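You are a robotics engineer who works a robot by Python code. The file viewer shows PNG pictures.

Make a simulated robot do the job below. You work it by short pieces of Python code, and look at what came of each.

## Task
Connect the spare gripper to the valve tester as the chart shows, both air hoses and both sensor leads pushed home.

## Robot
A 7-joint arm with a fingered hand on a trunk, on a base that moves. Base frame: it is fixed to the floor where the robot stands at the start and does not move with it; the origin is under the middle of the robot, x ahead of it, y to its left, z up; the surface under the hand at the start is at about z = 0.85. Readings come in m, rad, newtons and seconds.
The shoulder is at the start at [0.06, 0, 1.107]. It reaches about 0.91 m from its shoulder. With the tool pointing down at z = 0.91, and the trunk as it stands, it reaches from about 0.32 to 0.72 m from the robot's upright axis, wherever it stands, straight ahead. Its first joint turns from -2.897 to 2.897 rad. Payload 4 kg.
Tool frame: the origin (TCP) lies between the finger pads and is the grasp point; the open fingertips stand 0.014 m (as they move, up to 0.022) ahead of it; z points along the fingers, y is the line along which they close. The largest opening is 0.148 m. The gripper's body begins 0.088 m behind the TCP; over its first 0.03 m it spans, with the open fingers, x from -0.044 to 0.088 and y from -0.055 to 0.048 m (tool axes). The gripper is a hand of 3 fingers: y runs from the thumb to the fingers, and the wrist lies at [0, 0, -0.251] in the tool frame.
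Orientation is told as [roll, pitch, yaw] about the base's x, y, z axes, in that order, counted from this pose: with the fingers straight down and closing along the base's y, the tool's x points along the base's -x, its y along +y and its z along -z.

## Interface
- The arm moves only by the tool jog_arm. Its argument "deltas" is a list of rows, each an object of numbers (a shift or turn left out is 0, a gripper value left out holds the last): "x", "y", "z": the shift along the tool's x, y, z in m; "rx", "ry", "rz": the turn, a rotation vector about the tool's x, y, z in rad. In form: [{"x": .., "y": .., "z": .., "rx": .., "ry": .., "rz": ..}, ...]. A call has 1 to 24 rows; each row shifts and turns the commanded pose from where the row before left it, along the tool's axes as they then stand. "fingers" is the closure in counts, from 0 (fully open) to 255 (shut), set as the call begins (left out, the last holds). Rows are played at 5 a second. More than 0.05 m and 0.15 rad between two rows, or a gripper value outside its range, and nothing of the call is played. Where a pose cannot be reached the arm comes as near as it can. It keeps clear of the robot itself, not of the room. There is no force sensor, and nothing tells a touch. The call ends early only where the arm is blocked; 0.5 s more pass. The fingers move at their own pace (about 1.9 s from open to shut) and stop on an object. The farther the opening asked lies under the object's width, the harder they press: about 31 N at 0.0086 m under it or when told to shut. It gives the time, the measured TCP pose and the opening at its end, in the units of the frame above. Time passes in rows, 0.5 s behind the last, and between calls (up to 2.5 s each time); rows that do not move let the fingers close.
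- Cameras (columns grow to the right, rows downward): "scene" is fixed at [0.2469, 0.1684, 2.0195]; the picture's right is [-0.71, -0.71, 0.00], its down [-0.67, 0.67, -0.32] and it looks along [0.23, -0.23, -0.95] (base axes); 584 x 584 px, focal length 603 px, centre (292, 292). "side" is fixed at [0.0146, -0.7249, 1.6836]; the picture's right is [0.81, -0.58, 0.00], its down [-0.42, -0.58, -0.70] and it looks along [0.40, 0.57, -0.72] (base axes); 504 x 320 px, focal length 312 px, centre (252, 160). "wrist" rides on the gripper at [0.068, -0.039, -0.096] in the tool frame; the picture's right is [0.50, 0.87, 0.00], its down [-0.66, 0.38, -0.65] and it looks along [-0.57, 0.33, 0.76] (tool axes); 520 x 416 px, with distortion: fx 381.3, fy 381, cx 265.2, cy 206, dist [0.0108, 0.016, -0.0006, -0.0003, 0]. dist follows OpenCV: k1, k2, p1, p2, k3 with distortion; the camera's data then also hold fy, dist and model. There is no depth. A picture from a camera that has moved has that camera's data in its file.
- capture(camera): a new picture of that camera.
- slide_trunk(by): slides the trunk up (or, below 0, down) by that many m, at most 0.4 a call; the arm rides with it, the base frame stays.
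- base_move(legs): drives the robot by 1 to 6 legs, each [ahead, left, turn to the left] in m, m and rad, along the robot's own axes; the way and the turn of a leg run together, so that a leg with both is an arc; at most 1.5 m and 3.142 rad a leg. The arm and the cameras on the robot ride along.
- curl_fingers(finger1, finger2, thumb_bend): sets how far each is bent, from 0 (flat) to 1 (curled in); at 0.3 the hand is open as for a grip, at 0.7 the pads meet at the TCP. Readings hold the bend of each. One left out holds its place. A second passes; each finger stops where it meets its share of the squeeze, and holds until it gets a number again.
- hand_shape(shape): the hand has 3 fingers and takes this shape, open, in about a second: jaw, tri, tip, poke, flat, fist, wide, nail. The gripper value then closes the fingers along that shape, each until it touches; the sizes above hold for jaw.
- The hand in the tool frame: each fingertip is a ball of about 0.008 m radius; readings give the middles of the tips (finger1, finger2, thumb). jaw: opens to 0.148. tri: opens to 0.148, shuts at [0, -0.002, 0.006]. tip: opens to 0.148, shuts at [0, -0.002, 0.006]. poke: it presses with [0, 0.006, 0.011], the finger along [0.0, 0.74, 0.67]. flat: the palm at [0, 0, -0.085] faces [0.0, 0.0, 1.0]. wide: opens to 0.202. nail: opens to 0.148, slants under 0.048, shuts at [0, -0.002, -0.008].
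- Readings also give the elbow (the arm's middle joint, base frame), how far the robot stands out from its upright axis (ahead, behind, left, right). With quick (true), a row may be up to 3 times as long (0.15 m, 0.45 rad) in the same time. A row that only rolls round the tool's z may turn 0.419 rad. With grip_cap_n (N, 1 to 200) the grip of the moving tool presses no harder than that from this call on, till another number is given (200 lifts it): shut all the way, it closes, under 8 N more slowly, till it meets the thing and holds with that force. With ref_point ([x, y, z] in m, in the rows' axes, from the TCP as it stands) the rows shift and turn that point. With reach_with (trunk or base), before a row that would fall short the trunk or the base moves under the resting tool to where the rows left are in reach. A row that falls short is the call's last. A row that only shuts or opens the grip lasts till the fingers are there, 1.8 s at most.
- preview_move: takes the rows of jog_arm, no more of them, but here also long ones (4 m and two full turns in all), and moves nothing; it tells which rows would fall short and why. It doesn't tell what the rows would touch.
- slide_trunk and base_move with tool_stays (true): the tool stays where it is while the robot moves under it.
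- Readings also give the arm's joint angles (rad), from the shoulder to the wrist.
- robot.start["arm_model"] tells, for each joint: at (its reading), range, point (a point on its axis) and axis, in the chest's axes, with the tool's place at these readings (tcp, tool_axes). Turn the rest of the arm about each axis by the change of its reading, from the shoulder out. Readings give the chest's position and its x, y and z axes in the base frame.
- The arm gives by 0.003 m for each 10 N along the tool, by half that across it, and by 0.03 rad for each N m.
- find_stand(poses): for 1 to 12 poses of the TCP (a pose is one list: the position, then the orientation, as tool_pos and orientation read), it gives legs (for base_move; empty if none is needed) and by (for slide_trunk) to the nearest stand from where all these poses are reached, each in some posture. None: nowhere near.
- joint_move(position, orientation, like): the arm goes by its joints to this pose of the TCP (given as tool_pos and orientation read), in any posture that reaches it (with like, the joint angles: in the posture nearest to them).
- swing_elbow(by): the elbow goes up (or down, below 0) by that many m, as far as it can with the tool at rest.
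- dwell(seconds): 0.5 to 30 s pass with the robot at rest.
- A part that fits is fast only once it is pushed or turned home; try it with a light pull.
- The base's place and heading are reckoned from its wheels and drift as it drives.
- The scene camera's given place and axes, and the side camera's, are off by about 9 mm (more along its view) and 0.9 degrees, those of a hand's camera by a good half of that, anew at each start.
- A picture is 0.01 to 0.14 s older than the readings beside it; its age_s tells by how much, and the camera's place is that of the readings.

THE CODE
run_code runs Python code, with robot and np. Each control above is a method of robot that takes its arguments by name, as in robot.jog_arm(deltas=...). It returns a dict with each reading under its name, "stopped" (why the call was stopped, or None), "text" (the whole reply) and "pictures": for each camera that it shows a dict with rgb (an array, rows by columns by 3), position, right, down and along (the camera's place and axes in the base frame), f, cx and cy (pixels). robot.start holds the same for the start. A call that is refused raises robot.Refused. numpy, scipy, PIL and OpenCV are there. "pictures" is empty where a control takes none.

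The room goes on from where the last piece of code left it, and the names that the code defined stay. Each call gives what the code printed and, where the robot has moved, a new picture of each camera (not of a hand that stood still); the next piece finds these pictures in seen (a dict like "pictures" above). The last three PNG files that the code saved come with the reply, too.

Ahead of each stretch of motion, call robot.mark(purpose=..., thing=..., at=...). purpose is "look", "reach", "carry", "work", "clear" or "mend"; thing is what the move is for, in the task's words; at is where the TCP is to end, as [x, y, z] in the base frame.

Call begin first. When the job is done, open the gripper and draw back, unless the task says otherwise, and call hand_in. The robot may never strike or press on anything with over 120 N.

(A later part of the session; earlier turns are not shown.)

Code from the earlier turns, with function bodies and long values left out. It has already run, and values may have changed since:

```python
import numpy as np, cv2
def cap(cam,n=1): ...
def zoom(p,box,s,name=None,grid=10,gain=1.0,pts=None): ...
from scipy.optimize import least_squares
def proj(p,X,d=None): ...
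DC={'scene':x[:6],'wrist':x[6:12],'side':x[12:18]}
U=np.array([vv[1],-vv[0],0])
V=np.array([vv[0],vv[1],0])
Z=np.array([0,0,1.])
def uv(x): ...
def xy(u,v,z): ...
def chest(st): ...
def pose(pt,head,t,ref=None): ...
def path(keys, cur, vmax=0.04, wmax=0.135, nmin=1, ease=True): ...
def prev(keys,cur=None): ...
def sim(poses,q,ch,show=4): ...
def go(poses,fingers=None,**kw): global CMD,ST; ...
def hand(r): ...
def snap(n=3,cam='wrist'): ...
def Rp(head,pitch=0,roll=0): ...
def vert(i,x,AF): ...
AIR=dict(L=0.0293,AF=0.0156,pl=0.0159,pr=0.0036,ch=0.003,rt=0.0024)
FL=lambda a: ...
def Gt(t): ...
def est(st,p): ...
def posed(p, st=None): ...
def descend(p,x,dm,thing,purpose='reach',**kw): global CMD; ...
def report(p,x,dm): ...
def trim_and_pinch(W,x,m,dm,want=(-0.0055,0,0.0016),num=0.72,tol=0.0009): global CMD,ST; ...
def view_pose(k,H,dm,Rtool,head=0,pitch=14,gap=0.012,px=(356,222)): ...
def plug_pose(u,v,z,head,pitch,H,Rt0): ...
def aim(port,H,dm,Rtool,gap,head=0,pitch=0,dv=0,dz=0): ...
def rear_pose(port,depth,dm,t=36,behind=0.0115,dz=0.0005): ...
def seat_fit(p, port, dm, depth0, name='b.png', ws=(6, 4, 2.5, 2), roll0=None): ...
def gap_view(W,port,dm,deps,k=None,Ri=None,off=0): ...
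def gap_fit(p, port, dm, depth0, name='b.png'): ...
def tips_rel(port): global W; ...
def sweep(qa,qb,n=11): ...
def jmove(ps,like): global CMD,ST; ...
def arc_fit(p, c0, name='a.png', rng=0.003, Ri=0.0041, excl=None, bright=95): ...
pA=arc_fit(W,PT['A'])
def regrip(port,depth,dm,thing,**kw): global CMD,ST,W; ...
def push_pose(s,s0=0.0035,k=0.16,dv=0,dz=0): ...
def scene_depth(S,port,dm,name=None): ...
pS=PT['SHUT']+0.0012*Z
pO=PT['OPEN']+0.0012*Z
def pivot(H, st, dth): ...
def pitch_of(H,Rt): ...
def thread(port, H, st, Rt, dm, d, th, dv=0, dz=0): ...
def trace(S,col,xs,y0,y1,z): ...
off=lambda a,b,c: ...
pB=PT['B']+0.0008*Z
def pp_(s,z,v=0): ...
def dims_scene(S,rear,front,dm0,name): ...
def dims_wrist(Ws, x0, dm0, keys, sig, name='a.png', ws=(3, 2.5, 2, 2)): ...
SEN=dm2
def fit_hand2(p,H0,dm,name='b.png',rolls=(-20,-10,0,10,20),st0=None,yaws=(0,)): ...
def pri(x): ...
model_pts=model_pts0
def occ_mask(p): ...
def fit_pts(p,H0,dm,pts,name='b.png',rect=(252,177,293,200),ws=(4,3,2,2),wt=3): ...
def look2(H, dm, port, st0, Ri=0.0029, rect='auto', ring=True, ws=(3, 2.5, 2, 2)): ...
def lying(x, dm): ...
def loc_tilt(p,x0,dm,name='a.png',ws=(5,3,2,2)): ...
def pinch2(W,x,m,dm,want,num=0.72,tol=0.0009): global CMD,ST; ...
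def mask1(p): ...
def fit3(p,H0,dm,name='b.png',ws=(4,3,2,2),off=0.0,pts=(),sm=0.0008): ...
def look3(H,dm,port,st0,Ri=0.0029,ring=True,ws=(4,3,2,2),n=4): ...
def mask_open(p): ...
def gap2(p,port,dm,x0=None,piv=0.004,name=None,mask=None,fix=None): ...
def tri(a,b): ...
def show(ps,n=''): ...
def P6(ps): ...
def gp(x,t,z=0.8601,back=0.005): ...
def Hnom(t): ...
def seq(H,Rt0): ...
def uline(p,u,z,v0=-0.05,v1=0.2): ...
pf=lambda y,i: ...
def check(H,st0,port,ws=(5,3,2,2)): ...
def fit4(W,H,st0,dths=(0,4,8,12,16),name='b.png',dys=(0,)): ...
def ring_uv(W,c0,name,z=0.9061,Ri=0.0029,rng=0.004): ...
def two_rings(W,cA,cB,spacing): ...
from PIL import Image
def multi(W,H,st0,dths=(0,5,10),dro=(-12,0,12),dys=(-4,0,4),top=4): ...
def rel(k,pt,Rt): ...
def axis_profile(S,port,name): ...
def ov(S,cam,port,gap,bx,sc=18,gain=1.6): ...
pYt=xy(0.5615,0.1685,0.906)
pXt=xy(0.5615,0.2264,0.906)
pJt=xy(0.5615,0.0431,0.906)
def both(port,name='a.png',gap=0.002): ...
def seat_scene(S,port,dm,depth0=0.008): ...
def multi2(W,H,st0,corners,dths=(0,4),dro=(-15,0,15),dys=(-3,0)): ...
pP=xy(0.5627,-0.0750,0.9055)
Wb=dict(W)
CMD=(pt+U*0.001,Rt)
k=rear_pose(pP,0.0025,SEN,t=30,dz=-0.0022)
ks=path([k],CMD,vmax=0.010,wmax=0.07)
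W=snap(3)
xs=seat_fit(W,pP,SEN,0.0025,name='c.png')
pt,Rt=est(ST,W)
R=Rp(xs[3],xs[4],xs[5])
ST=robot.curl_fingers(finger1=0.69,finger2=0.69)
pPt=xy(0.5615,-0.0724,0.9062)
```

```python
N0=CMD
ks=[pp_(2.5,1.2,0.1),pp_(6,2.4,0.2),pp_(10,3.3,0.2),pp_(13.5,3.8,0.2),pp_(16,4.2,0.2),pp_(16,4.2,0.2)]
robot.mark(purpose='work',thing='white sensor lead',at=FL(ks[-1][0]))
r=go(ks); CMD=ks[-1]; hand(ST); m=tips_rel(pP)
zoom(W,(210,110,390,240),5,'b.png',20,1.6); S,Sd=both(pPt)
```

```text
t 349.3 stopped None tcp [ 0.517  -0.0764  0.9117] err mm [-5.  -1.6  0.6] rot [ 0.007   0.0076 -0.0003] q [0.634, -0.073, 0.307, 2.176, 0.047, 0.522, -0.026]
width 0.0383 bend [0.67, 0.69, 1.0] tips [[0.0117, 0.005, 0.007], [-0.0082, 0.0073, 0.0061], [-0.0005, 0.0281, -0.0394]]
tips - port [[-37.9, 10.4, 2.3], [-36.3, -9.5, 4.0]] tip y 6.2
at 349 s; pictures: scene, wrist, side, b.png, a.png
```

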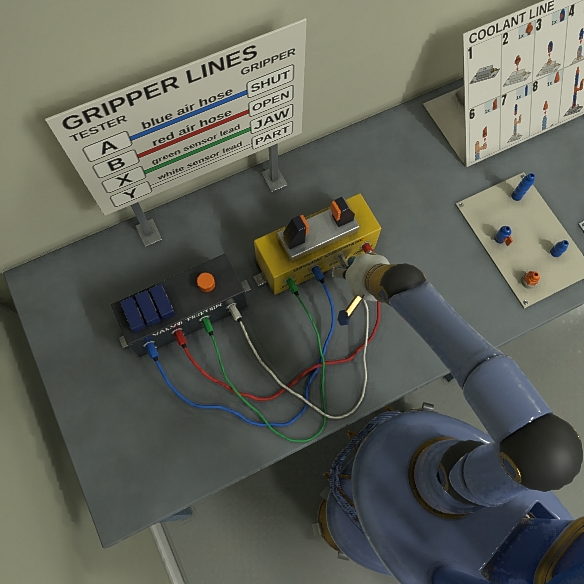

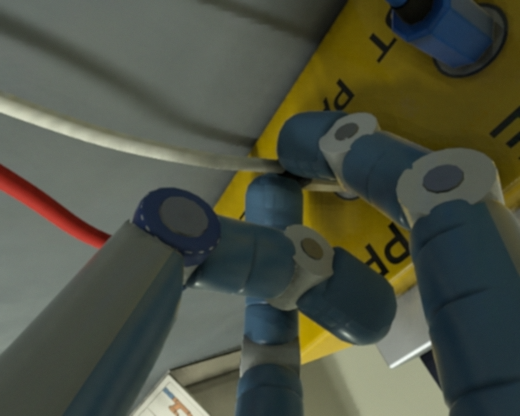

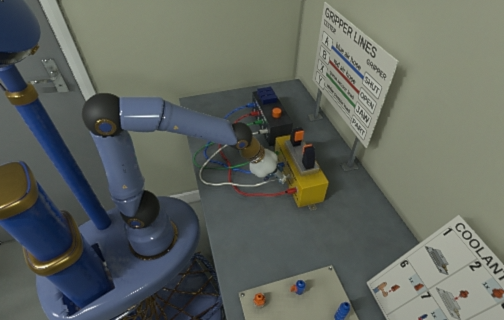

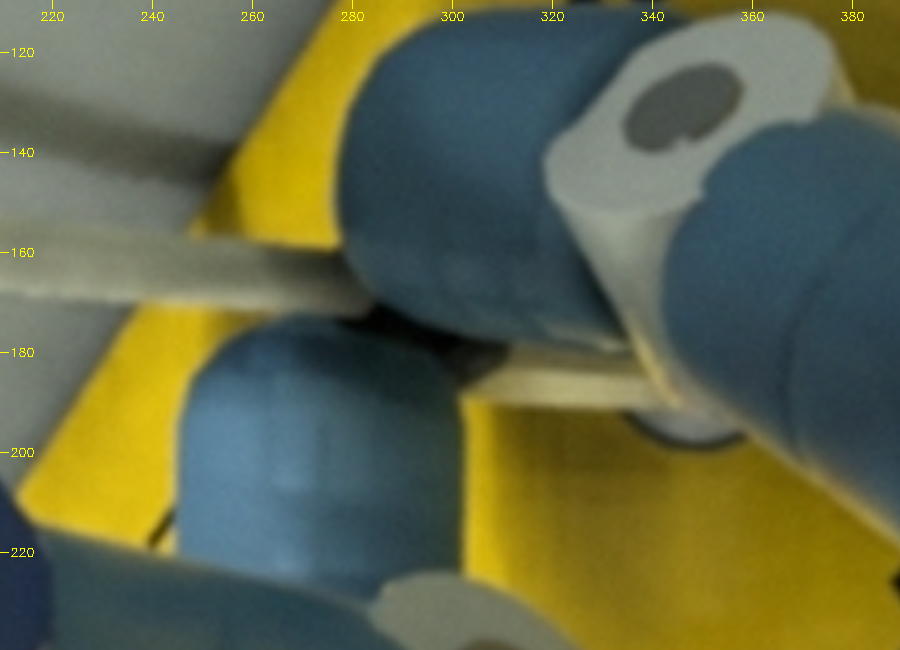

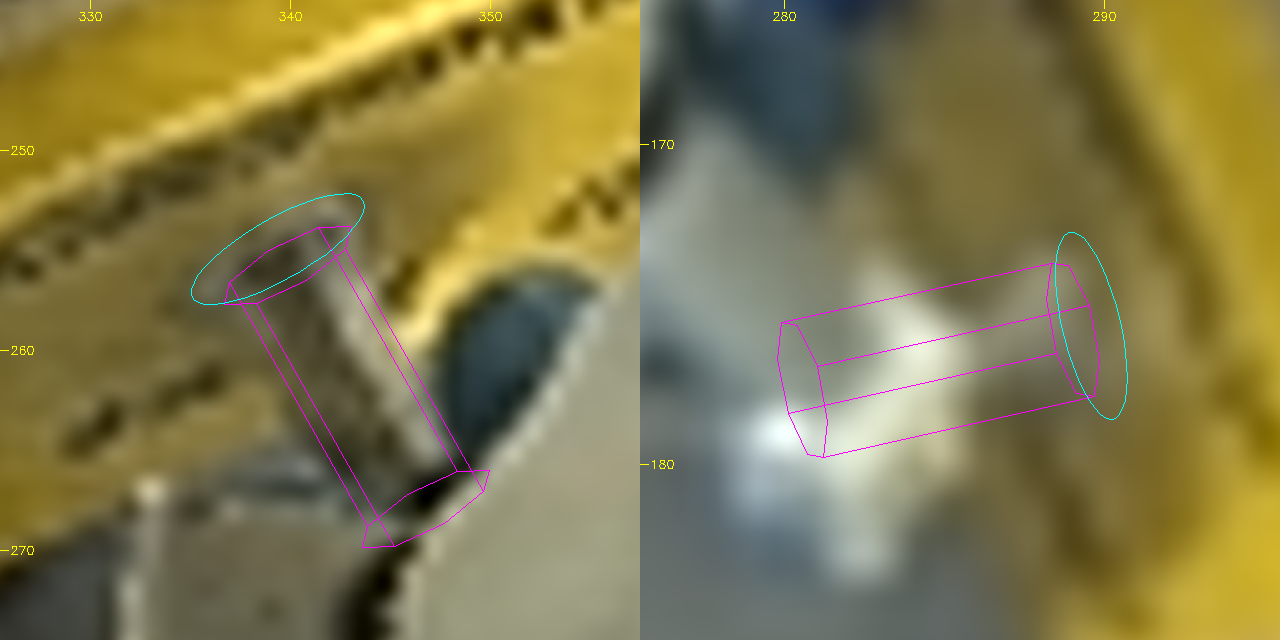

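```python
ks=[pp_(12,3.2,0.4),pp_(9,2.4,0.5)]
robot.mark(purpose='work',thing='white sensor lead',at=FL(pp_(4,2.2,0.5)[0]))
r=go(ks); CMD=ks[-1]
ST=robot.curl_fingers(finger1=0.712,finger2=0.712); hand(ST); m=tips_rel(pP); Wp=W
ks=[pp_(6.5,2.2,0.5),pp_(4.5,2.2,0.5),pp_(4.5,2.2,0.5)]
r=go(ks); CMD=ks[-1]; hand(ST); m=tips_rel(pP)
S,Sd=both(pPt); Image.fromarray(np.hstack([zoom(Wp,(230,110,390,230),5,None,20,1.7),zoom(W,(230,110,390,230),5,None,20,1.7)])).save('b.png')
```

```text
t 349.9 stopped None tcp [ 0.5136 -0.0758  0.9096] err mm [-1.4 -1.3  0.3] rot [ 0.005   0.0066 -0.0023] q [0.632, -0.087, 0.304, 2.199, 0.054, 0.51, -0.031]
width 0.0382 bend [0.69, 0.7, 1.0] tips [[0.0104, 0.0017, 0.0062], [-0.0094, 0.0013, 0.0069], [-0.0005, 0.0281, -0.0394]]
tips - port [[-39.5, 9.5, 0.0], [-39.5, -10.3, -0.9]] tip y 1.5
t 351.8 stopped None tcp [ 0.5142 -0.0752  0.9101] err mm [ 3.6 -0.7  1. ] rot [ 0.006  -0.0034  0.0007] q [0.63, -0.094, 0.302, 2.206, 0.059, 0.497, -0.035]
width 0.0402 bend [0.7, 0.7, 1.0] tips [[0.008, -0.0009, 0.0068], [-0.0077, -0.0025, 0.0057], [-0.0005, 0.0281, -0.0394]]
tips - port [[-45.7, 7.8, -2.2], [-47.6, -7.9, -2.2]] tip y -1.7
at 352 s; pictures: scene, wrist, side, a.png, b.png
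```

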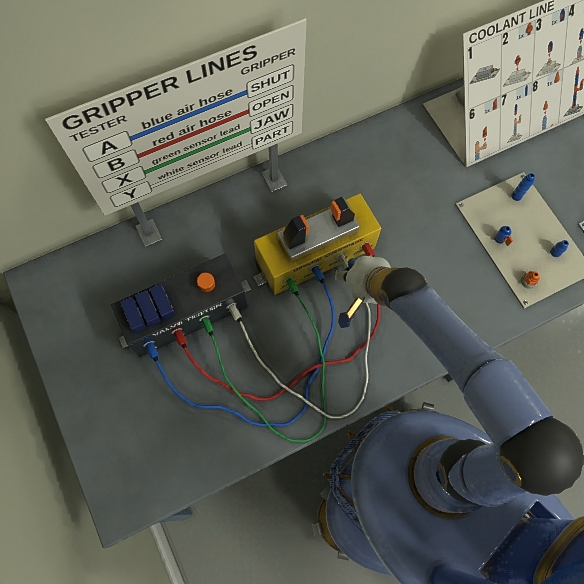

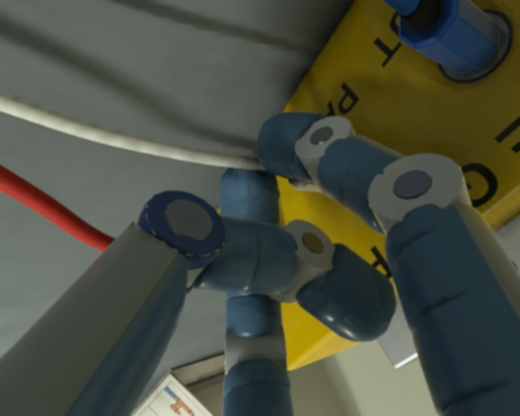

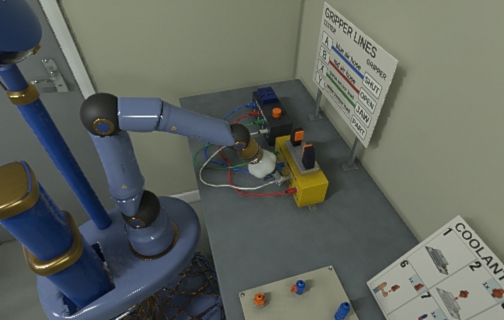

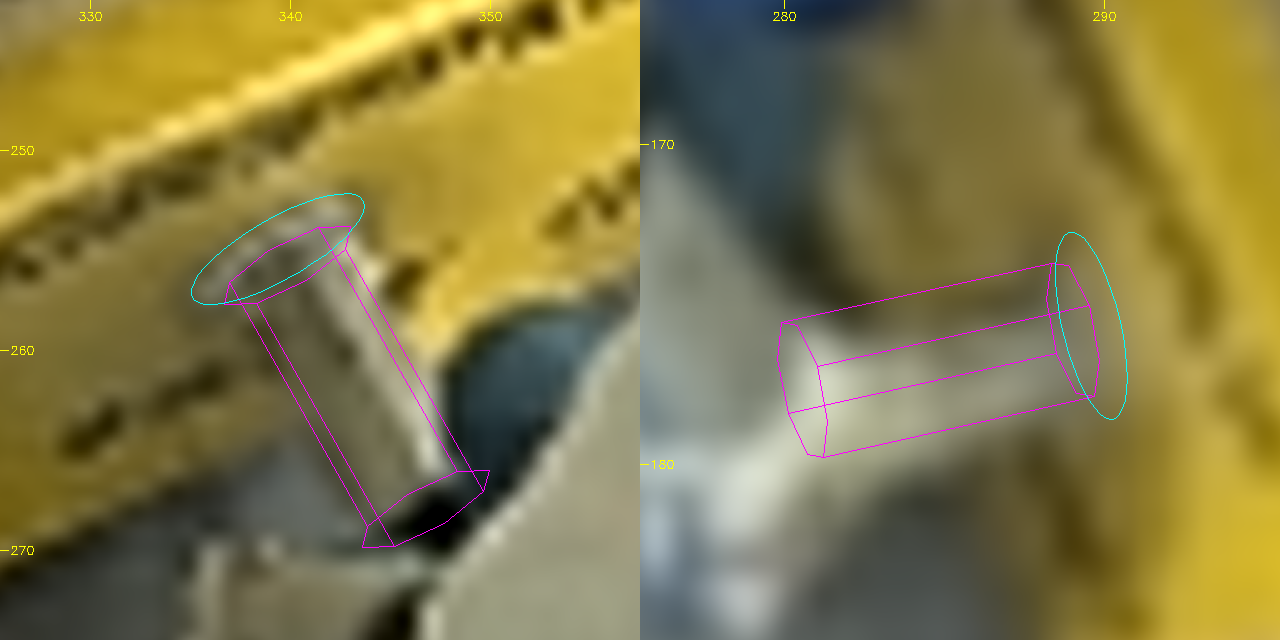

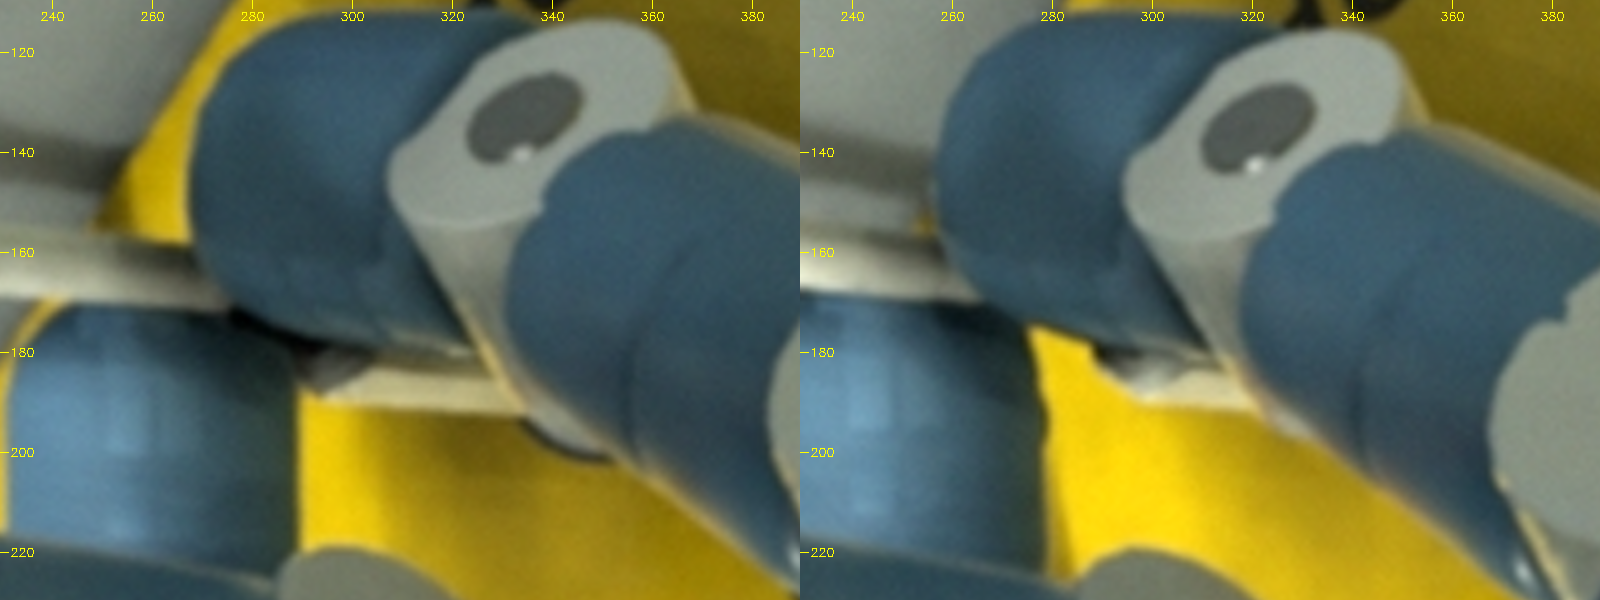

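```python
S=cap('scene',10)
seat_scene(S,pPt,SEN); seat_scene(S,pJt,SEN); seat_scene(S,pYt,SEN); seat_scene(S,pXt,SEN)
ims=[]
for port in (pJt,pPt):
    w=proj(S,port-U*0.018,DC['scene']); h=16; ims.append(ov(S,'scene',port,0.002,(int(w[0])-h,int(w[1])-h,int(w[0])+h,int(w[1])+h),24,1.6))
Image.fromarray(np.hstack(ims)).save('a.png')
```

```text
gap 2.0 +- 0.3 head 1.4
gap 1.7 +- 0.2 head 0.2
gap 2.1 +- 0.3 head 0.4
gap 2.0 +- 0.2 head -2.6
at 352 s; pictures: a.png
```

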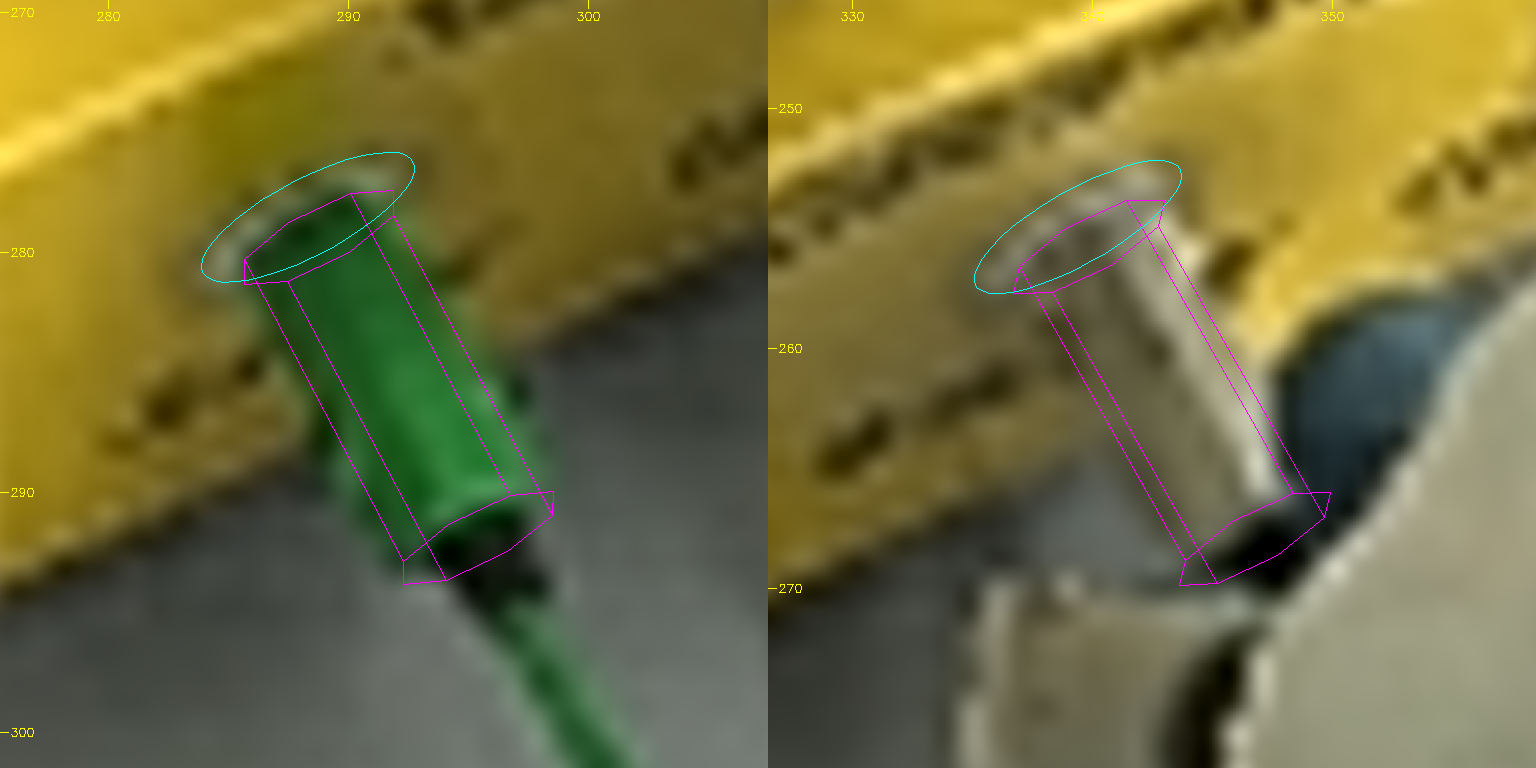

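```python
robot.mark(purpose='clear',thing='white sensor lead',at=FL(CMD[0]))
ST=robot.curl_fingers(finger1=0.605,finger2=0.605); hand(ST)
W=snap(5); x=gap_fit(W,pP,SEN,0.008); x2_,b=gap2(W,pP,SEN,x0=x,name='c.png')
S=cap('scene',10); seat_scene(S,pPt,SEN)
```

```text
width 0.0376 bend [0.6, 0.6, 1.0] tips [[0.024, 0.0124, 0.0058], [-0.0231, 0.0137, 0.0053], [-0.0003, 0.029, -0.0392]]
depth mm 7.4 of 10.2 dv,dz [-2.9 -0.6] head,pitch,roll [-2.9  3.4 13.8] rms 0.94 138 score 2.67
GAP mm 5.2 +- 0.3 dv,dz [0.1 0.1] head,pitch [-0.4  1.6] ring pts 24 rms 0.74
GAP mm 5.0 +- 0.3 dv,dz [0.2 0.1] head,pitch,roll [ 0.   1.6 21.8] ring pts 52 rms 1.039 160
gap 2.6 +- 0.3 head 0.3
at 353 s; pictures: scene, wrist, side, b.png, c.png
```

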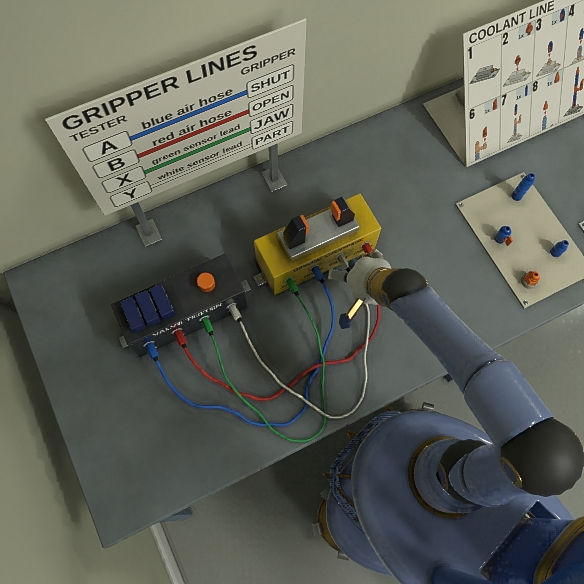

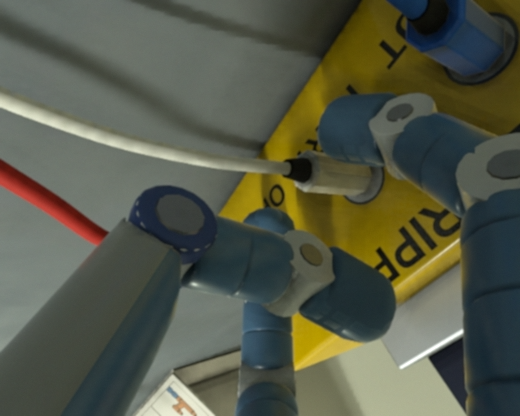

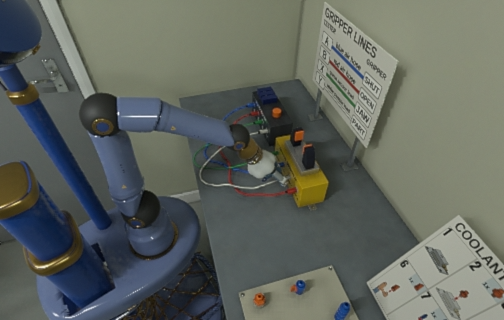

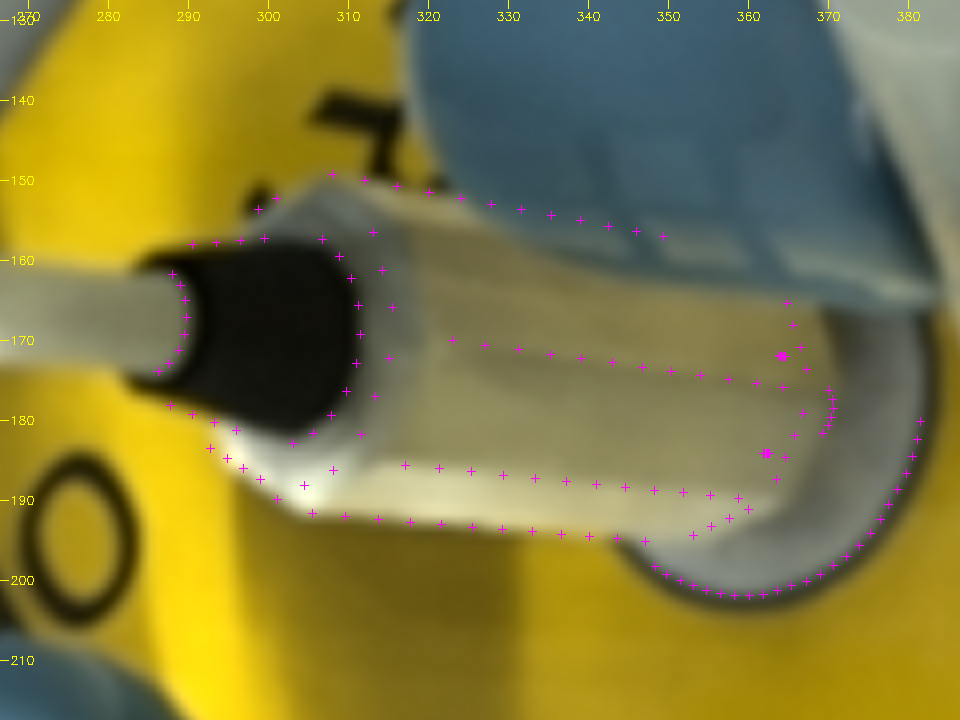

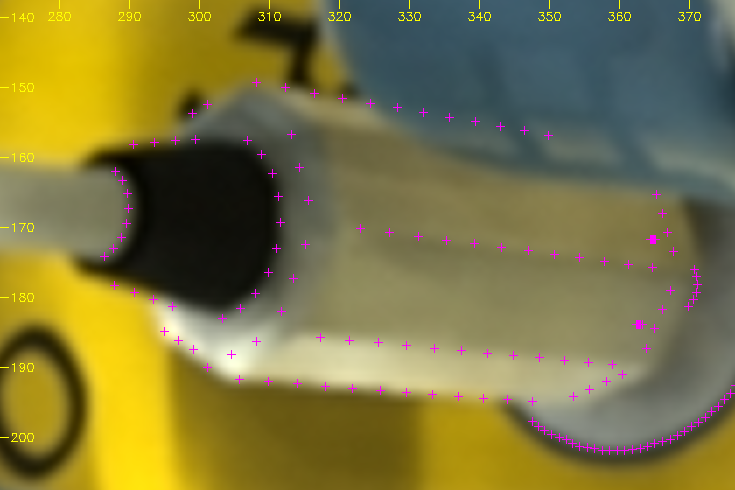

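```python
zoom(W,(340,155,390,210),17,'a.png',5,2.2)
```

```text
at 353 s; pictures: a.png
```

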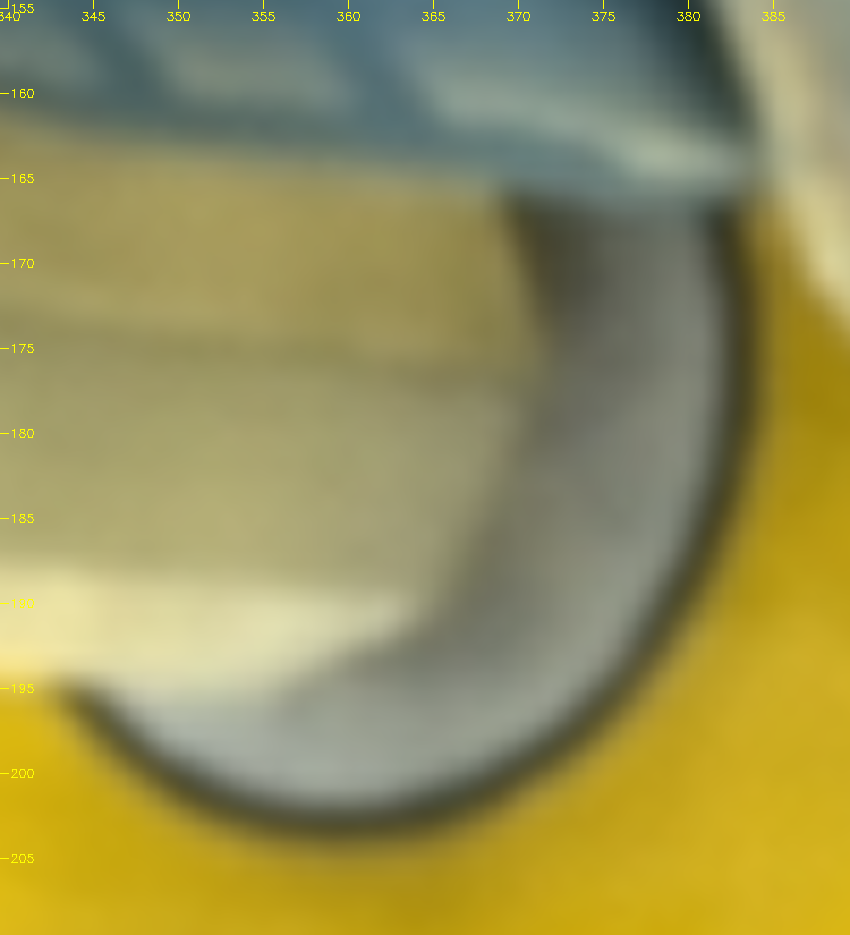

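```python
mp_orig=model_pts
def model_nopin(dm,camo):
    P_,T_,K=mp_orig(dm,camo); k=(K!=3)&(K!=4); return P_[k],T_[k],K[k]
model_pts=model_nopin
ims=[]
for d0 in (0.0085,0.007):
    x0=np.array(x2_); x0[0]=d0; x0[3]=1.5; x0[4]=3
    xx,b=gap2(W,pP,SEN,x0=x0); ims.append(b)
model_pts=mp_orig
Image.fromarray(np.vstack(ims)).save('a.png')
Wb=dict(W); Wb['rgbf']=W['rgbf']*2.2; cP=arc_fit(Wb,pP,name=None,Ri=0.0029,rng=0.002); q=posed(W)
cs=np.array([(371.9,176.3),(365.2,190.3),(355.0,195.5)])
for i0 in range(8):
    f=lambda x:(proj(q,np.array([cP-U*x[0]+Rp(0,2,x[1])@vert(i0+j,0,SEN['AF']) for j in range(3)]),DC['wrist'])-cs).ravel()
    s=least_squares(f,[0.002,20],x_scale=[1e-3,1])
    if s.cost<10: print(i0,'gap mm %.1f roll %.1f'%(s.x[0]*1e3,s.x[1]),np.round(s.fun,1))
```

```text
GAP mm 3.1 +- 0.3 dv,dz [0.2 0.1] head,pitch,roll [ 0.1  1.8 22.2] ring pts 52 rms 1.026 140
GAP mm 2.3 +- 0.3 dv,dz [0.2 0.1] head,pitch,roll [ 2.4  4.5 21.9] ring pts 53 rms 1.015 162
ring [ 0.5627 -0.0748  0.9056] shift mm [0.2 0.1] sd [0.06 0.04] n 52 med 0.25
0 gap mm 3.2 roll 20.6 [-0.4  0.2  0.8 -0.1 -0.5  0.2]
1 gap mm 3.2 roll -24.4 [-0.4  0.2  0.8 -0.1 -0.5  0.2]
2 gap mm 3.2 roll -69.4 [-0.4  0.2  0.8 -0.1 -0.5  0.2]
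3 gap mm 3.2 roll -114.4 [-0.4  0.2  0.8 -0.1 -0.5  0.2]
4 gap mm 3.2 roll -159.4 [-0.4  0.2  0.8 -0.1 -0.5  0.2]
5 gap mm 3.2 roll 155.6 [-0.4  0.2  0.8 -0.1 -0.5  0.2]
6 gap mm 3.2 roll 110.6 [-0.4  0.2  0.8 -0.1 -0.5  0.2]
7 gap mm 3.2 roll 65.6 [-0.4  0.2  0.8 -0.1 -0.5  0.2]
at 353 s; pictures: a.png
```

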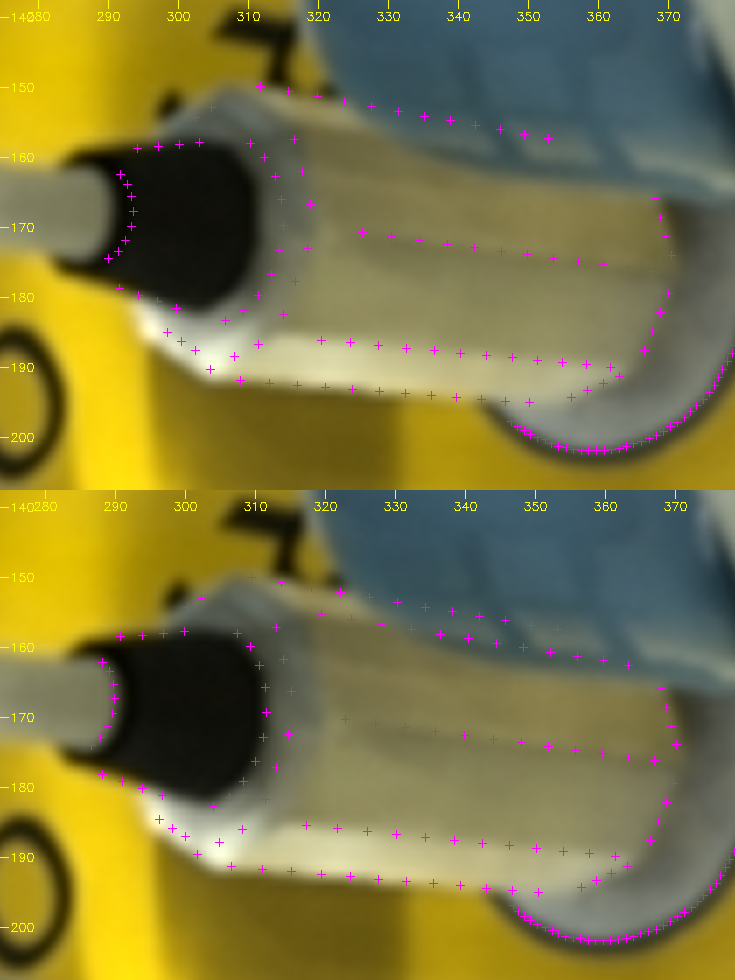

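```python
pt,Rt=est(ST,W); tc=uv(pt+Rt@np.array([0,0.0049,0.0063])-pP)*1e3; print('closed tips would be at',np.round(tc,1))
d=np.array([-42.0,-0.5,-1.8])-tc; print(np.round(d,1))
k=(CMD[0]+(d[0]*U+d[1]*V+d[2]*Z)*1e-3,CMD[1])
robot.mark(purpose='work',thing='white sensor lead',at=FL(k[0]+0.012*U+0.002*Z))
r=go([k]); ST=robot.curl_fingers(finger1=0.69,finger2=0.69); hand(ST); m=tips_rel(pP); zoom(W,(210,110,390,240),5,'b.png',20,1.6)
```

```text
closed tips would be at [-43.1  -0.8   0.1]
[ 1.1  0.3 -1.9]
t 353.3 stopped None tcp [ 0.5132 -0.0749  0.9054] err mm [ 1.6 -0.7 -1.7] rot [ 0.005   0.0006 -0.0033] q [0.63, -0.087, 0.305, 2.211, 0.054, 0.49, -0.028]
width 0.0373 bend [0.68, 0.68, 1.0] tips [[0.0106, 0.0044, 0.0063], [-0.009, 0.0048, 0.0065], [-0.0003, 0.029, -0.0392]]
tips - port [[-41.8, 9.9, -2.8], [-41.4, -9.7, -2.9]] tip y 4.6
at 355 s; pictures: scene, wrist, side, b.png
```

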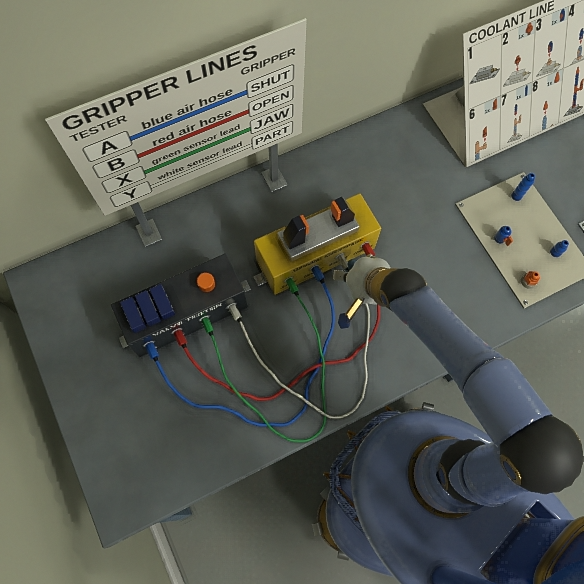

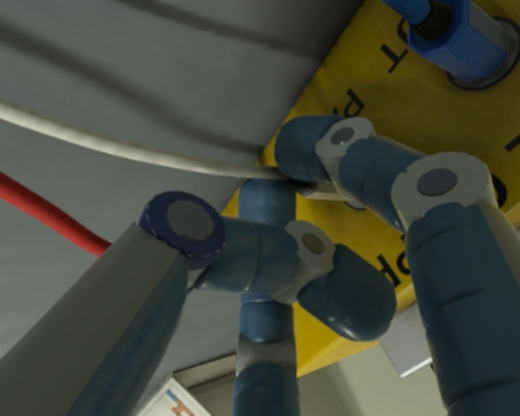

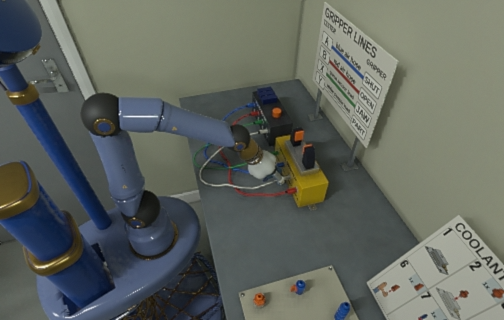

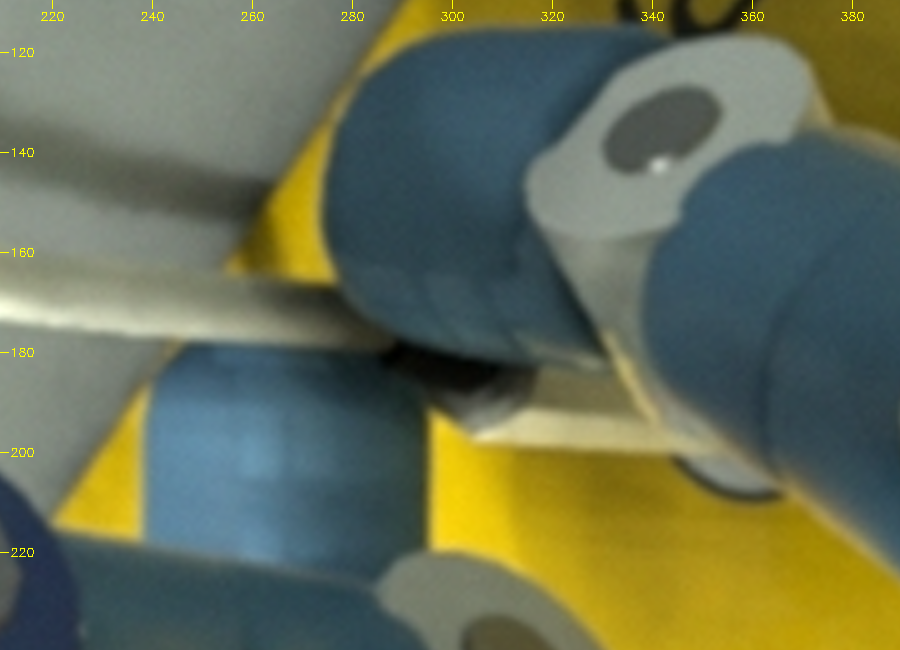

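```python
N0=CMD
ks=[pp_(3,1.0,0.1),pp_(7.5,1.9,0.2),pp_(11.5,2.5,0.2),pp_(11.5,2.5,0.2)]
robot.mark(purpose='work',thing='white sensor lead',at=FL(ks[-1][0]))
r=go(ks); CMD=ks[-1]; hand(ST); m=tips_rel(pP)
ks=[pp_(8,2.0,0.2),pp_(5.5,1.6,0.2)]
robot.mark(purpose='clear',thing='white sensor lead',at=FL(ks[-1][0]))
r=go(ks); CMD=ks[-1]
ST=robot.curl_fingers(finger1=0.605,finger2=0.605); hand(ST)
W=snap(5); model_pts=model_nopin; ims=[]
for d0,hd,pi_ in ((0.0085,1,2),(0.0075,1,2),(0.008,0,0)):
    x0=np.array(x2_); x0[0]=d0; x0[3]=hd; x0[4]=pi_
    xx,b=gap2(W,pP,SEN,x0=x0); xx,b=gap2(W,pP,SEN,x0=xx); ims.append(b)
model_pts=mp_orig; Image.fromarray(np.vstack(ims)).save('a.png')
S=cap('scene',10); seat_scene(S,pPt,SEN)
```

```text
t 355.9 stopped None tcp [ 0.5177 -0.0736  0.9086] err mm [-5.4  0.4 -1. ] rot [ 0.006   0.0096 -0.0003] q [0.63, -0.065, 0.307, 2.182, 0.04, 0.51, -0.019]
width 0.0373 bend [0.69, 0.68, 1.0] tips [[0.0089, 0.0047, 0.0054], [-0.0113, 0.006, 0.0065], [-0.0002, 0.0289, -0.0397]]
tips - port [[-37.9, 9.3, 0.1], [-36.2, -10.9, -0.3]] tip y 5.4
t 356.6 stopped None tcp [ 0.5137 -0.0739  0.9069] err mm [-3.4  0.1 -1.8] rot [ 0.006   0.0076 -0.0013] q [0.628, -0.08, 0.305, 2.197, 0.045, 0.504, -0.019]
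width 0.0376 bend [0.6, 0.6, 0.99] tips [[0.0232, 0.0135, 0.0073], [-0.0233, 0.0145, 0.0069], [0.0001, 0.0279, -0.0384]]
GAP mm 2.0 +- 0.4 dv,dz [0.1 1. ] head,pitch,roll [ 0.7  1.1 20.3] ring pts 49 rms 0.742 158
GAP mm 1.3 +- 0.3 dv,dz [0.1 1. ] head,pitch,roll [ 0.3  0.5 20.1] ring pts 49 rms 0.732 159
GAP mm 3.4 +- 0.4 dv,dz [0.1 1. ] head,pitch,roll [-0.3 -0.1 20.3] ring pts 49 rms 0.730 147
GAP mm 1.4 +- 0.4 dv,dz [0.1 1. ] head,pitch,roll [ 0.2  0.5 19.9] ring pts 49 rms 0.749 160
GAP mm 4.7 +- 0.4 dv,dz [0.1 1. ] head,pitch,roll [-2.5 -2.5 19.2] ring pts 49 rms 0.673 159
GAP mm 4.7 +- 0.4 dv,dz [0.1 1. ] head,pitch,roll [-2.6 -2.6 19.2] ring pts 49 rms 0.677 159
gap 1.5 +- 0.3 head 0.4
at 358 s; pictures: scene, wrist, side, a.png
```

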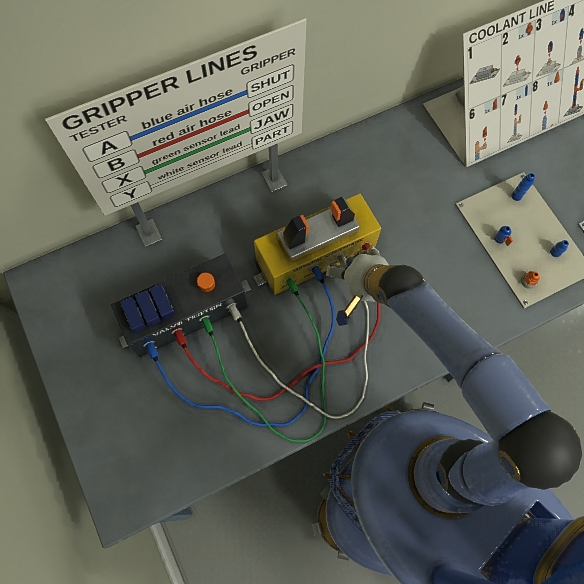

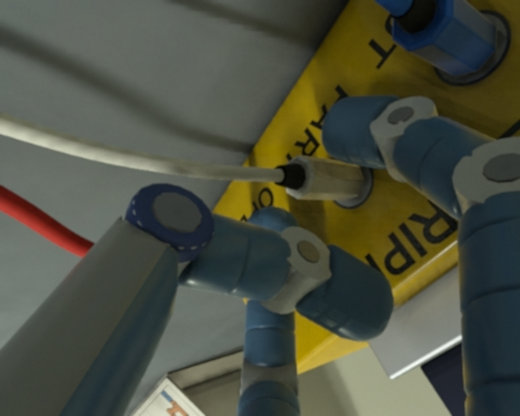

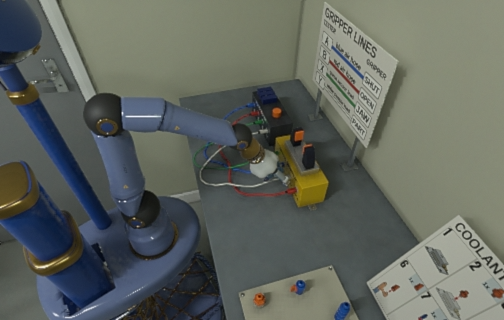

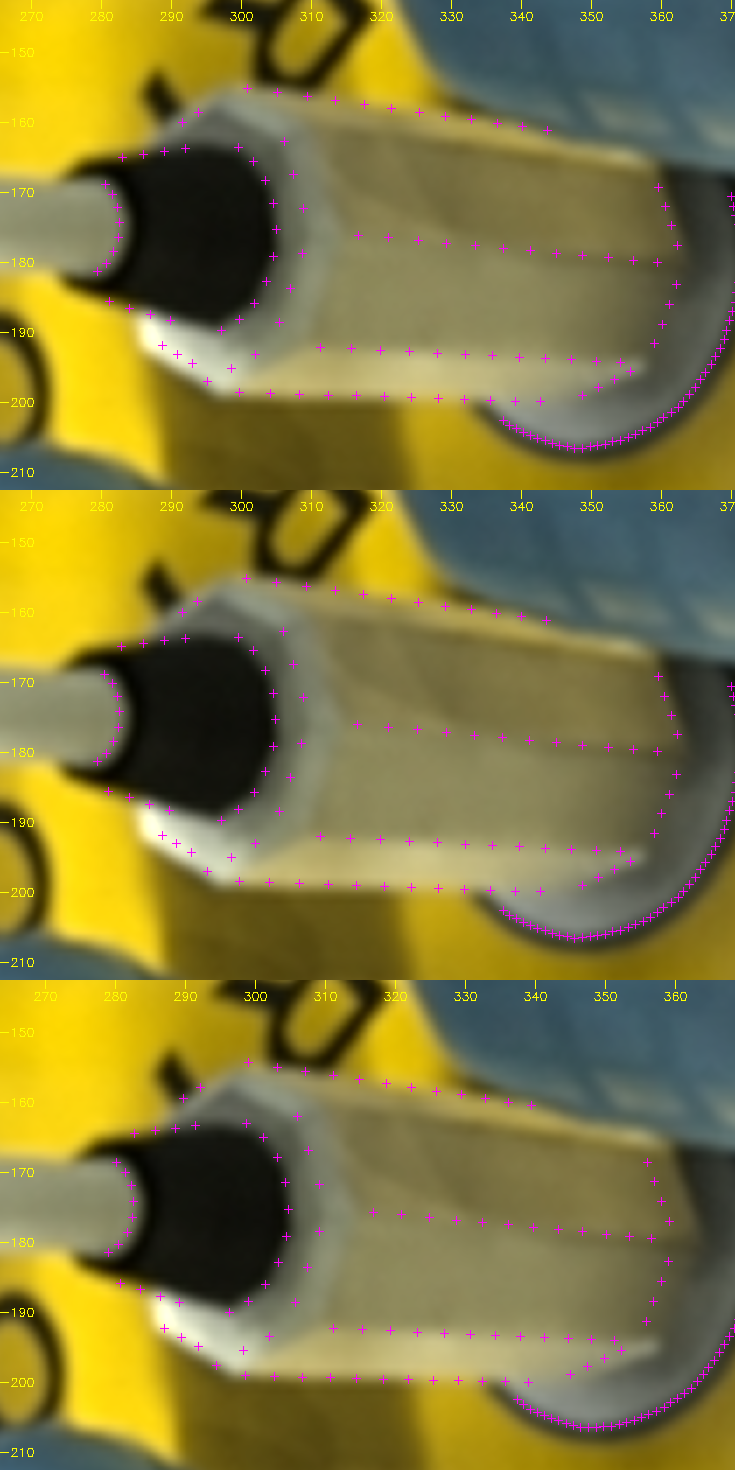

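```python
k1=(CMD[0]+Z*0.035-U*0.008,CMD[1]); k2=pose(xy(0.49,-0.085,0.99),-2,26); k3=pose(xy(0.46,-0.17,1.08),-10,15)
ksa=path([k1,k2],CMD,vmax=0.03,ease=False); ksb=path([k3],k2,vmax=0.018,nmin=7)
print(len(ksa),len(ksb),prev(ksa+ksb)[:40]); q=sim(ksa+ksb,ST['joint angles'],chest(ST),show=5)
robot.mark(purpose='clear',thing='white sensor lead',at=FL(k3[0]))
r=go(ksa); r=go(ksb,fingers=0); hand(ST)
S=cap('scene',10); Image.fromarray(S['rgb']).resize((1168,1168),Image.LANCZOS).save('a.png')
```

```text
4 8 every row is in reach
fingertips at the 
0 [ 0.63 -0.13  0.3   2.16  0.06  0.58 -0.03] d 0.375 elbow [ 0.08 -0.07  1.26] err 0.0000
5 [ 0.66 -0.23  0.23  1.97  0.08  0.99 -0.06] d 0.427 elbow [ 0.05 -0.06  1.26] err 0.0000
10 [ 0.73 -0.15  0.14  1.66  0.05  1.36 -0.09] d 0.500 elbow [ 0.07 -0.07  1.26] err 0.0000
11 [ 0.74 -0.14  0.14  1.63  0.04  1.39 -0.1 ] d 0.505 elbow [ 0.08 -0.07  1.26] err 0.0000
t 358.9 stopped None tcp [ 0.4842 -0.0866  0.989 ] err mm [ 5.4 -2.  -2.2] rot [ 0.004  -0.0004 -0.0024] q [0.721, -0.222, 0.326, 2.039, 0.11, 0.86, -0.073]
t 361.0 stopped None tcp [ 0.4517 -0.1686  1.0818] err mm [ 2.3 -0.5 -1.5] rot [ 0.0054  0.0019 -0.0027] q [0.801, -0.138, 0.192, 1.63, 0.059, 1.389, -0.103]
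width 0.1476 bend [0.3, 0.3, 0.3] tips [[0.0711, 0.0418, 0.0063], [-0.0704, 0.0405, 0.0065], [-0.0006, -0.0833, 0.0059]]
at 361 s; pictures: scene, wrist, side, a.png
```

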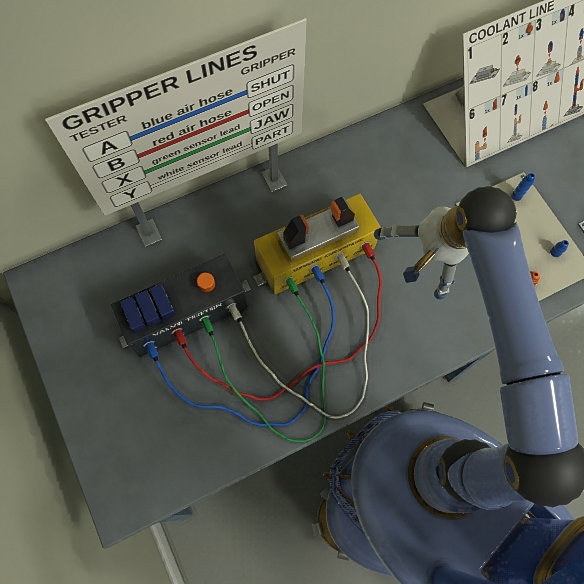

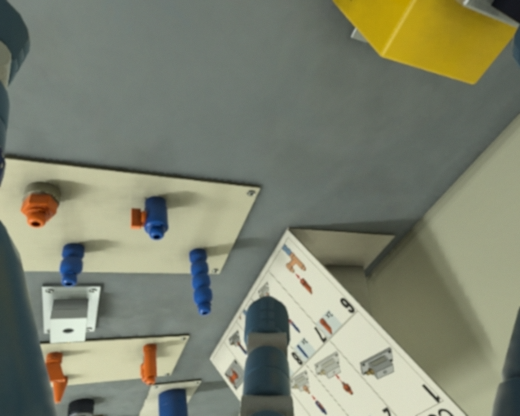

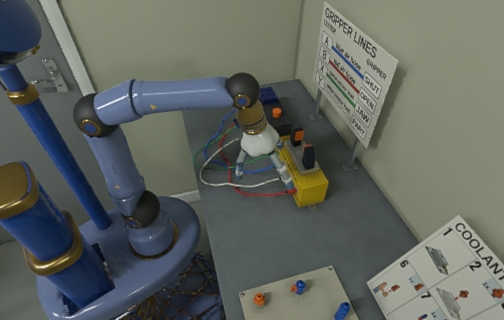

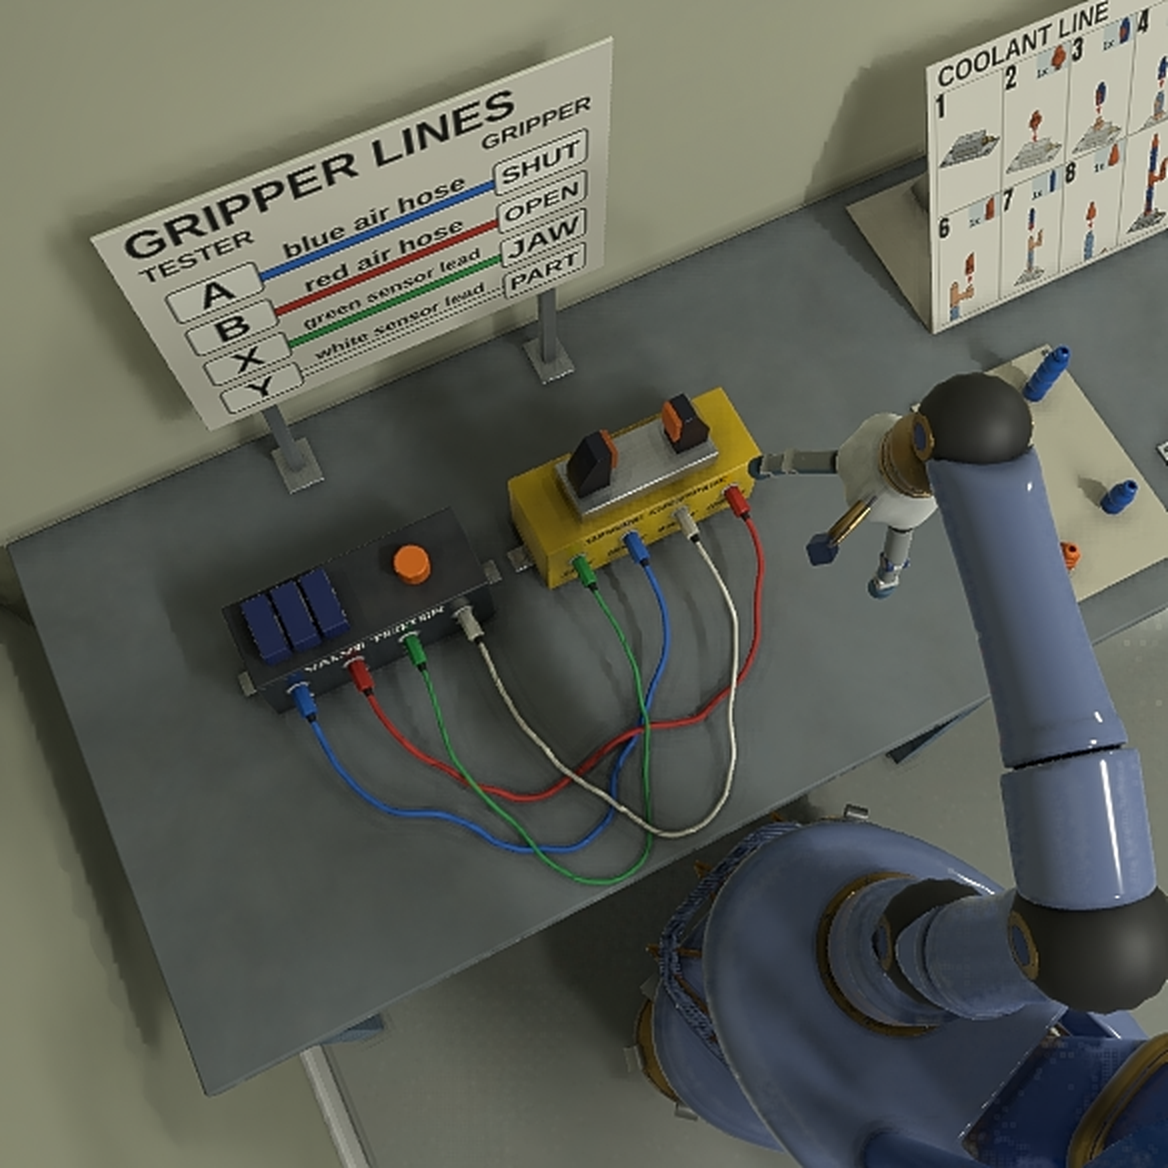

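```python
S=cap('scene',14); ims=[]
for nm,port,dm in (('A',pA,AIR),('B',pB,AIR),('X',pXt,SEN),('Y',pYt,SEN),('JAW',pJt,SEN),('SHUT',pS,AIR),('PART',pPt,SEN),('OPEN',pO,AIR)):
    print(nm,end=' '); seat_scene(S,port,dm); w=proj(S,port-U*0.016,DC['scene']); h=15; ims.append(zoom(S,(int(w[0])-h,int(w[1])-h,int(w[0])+h,int(w[1])+h),13,None,100,1.4))
Image.fromarray(np.vstack([np.hstack(ims[:4]),np.hstack(ims[4:])])).save('a.png')
s0=robot.start['pictures']['scene']['rgb']; Image.fromarray(np.hstack([s0,S['rgb']])).resize((1752,876),Image.LANCZOS).save('b.png')
d0=robot.start['pictures']['side']['rgb']; Image.fromarray(np.hstack([d0,cap('side',4)['rgb']])).resize((1764,560),Image.LANCZOS).save('c.png')
```

```text
A gap 1.9 +- 0.3 head 2.0
B gap 2.6 +- 0.2 head 1.3
X gap 2.0 +- 0.2 head -2.6
Y gap 2.0 +- 0.3 head -0.1
JAW gap 1.6 +- 0.2 head -0.1
SHUT gap 2.4 +- 0.2 head -0.6
PART gap 0.9 +- 0.2 head 3.1
OPEN gap 2.4 +- 0.2 head -1.8
at 361 s; pictures: a.png, b.png, c.png
```

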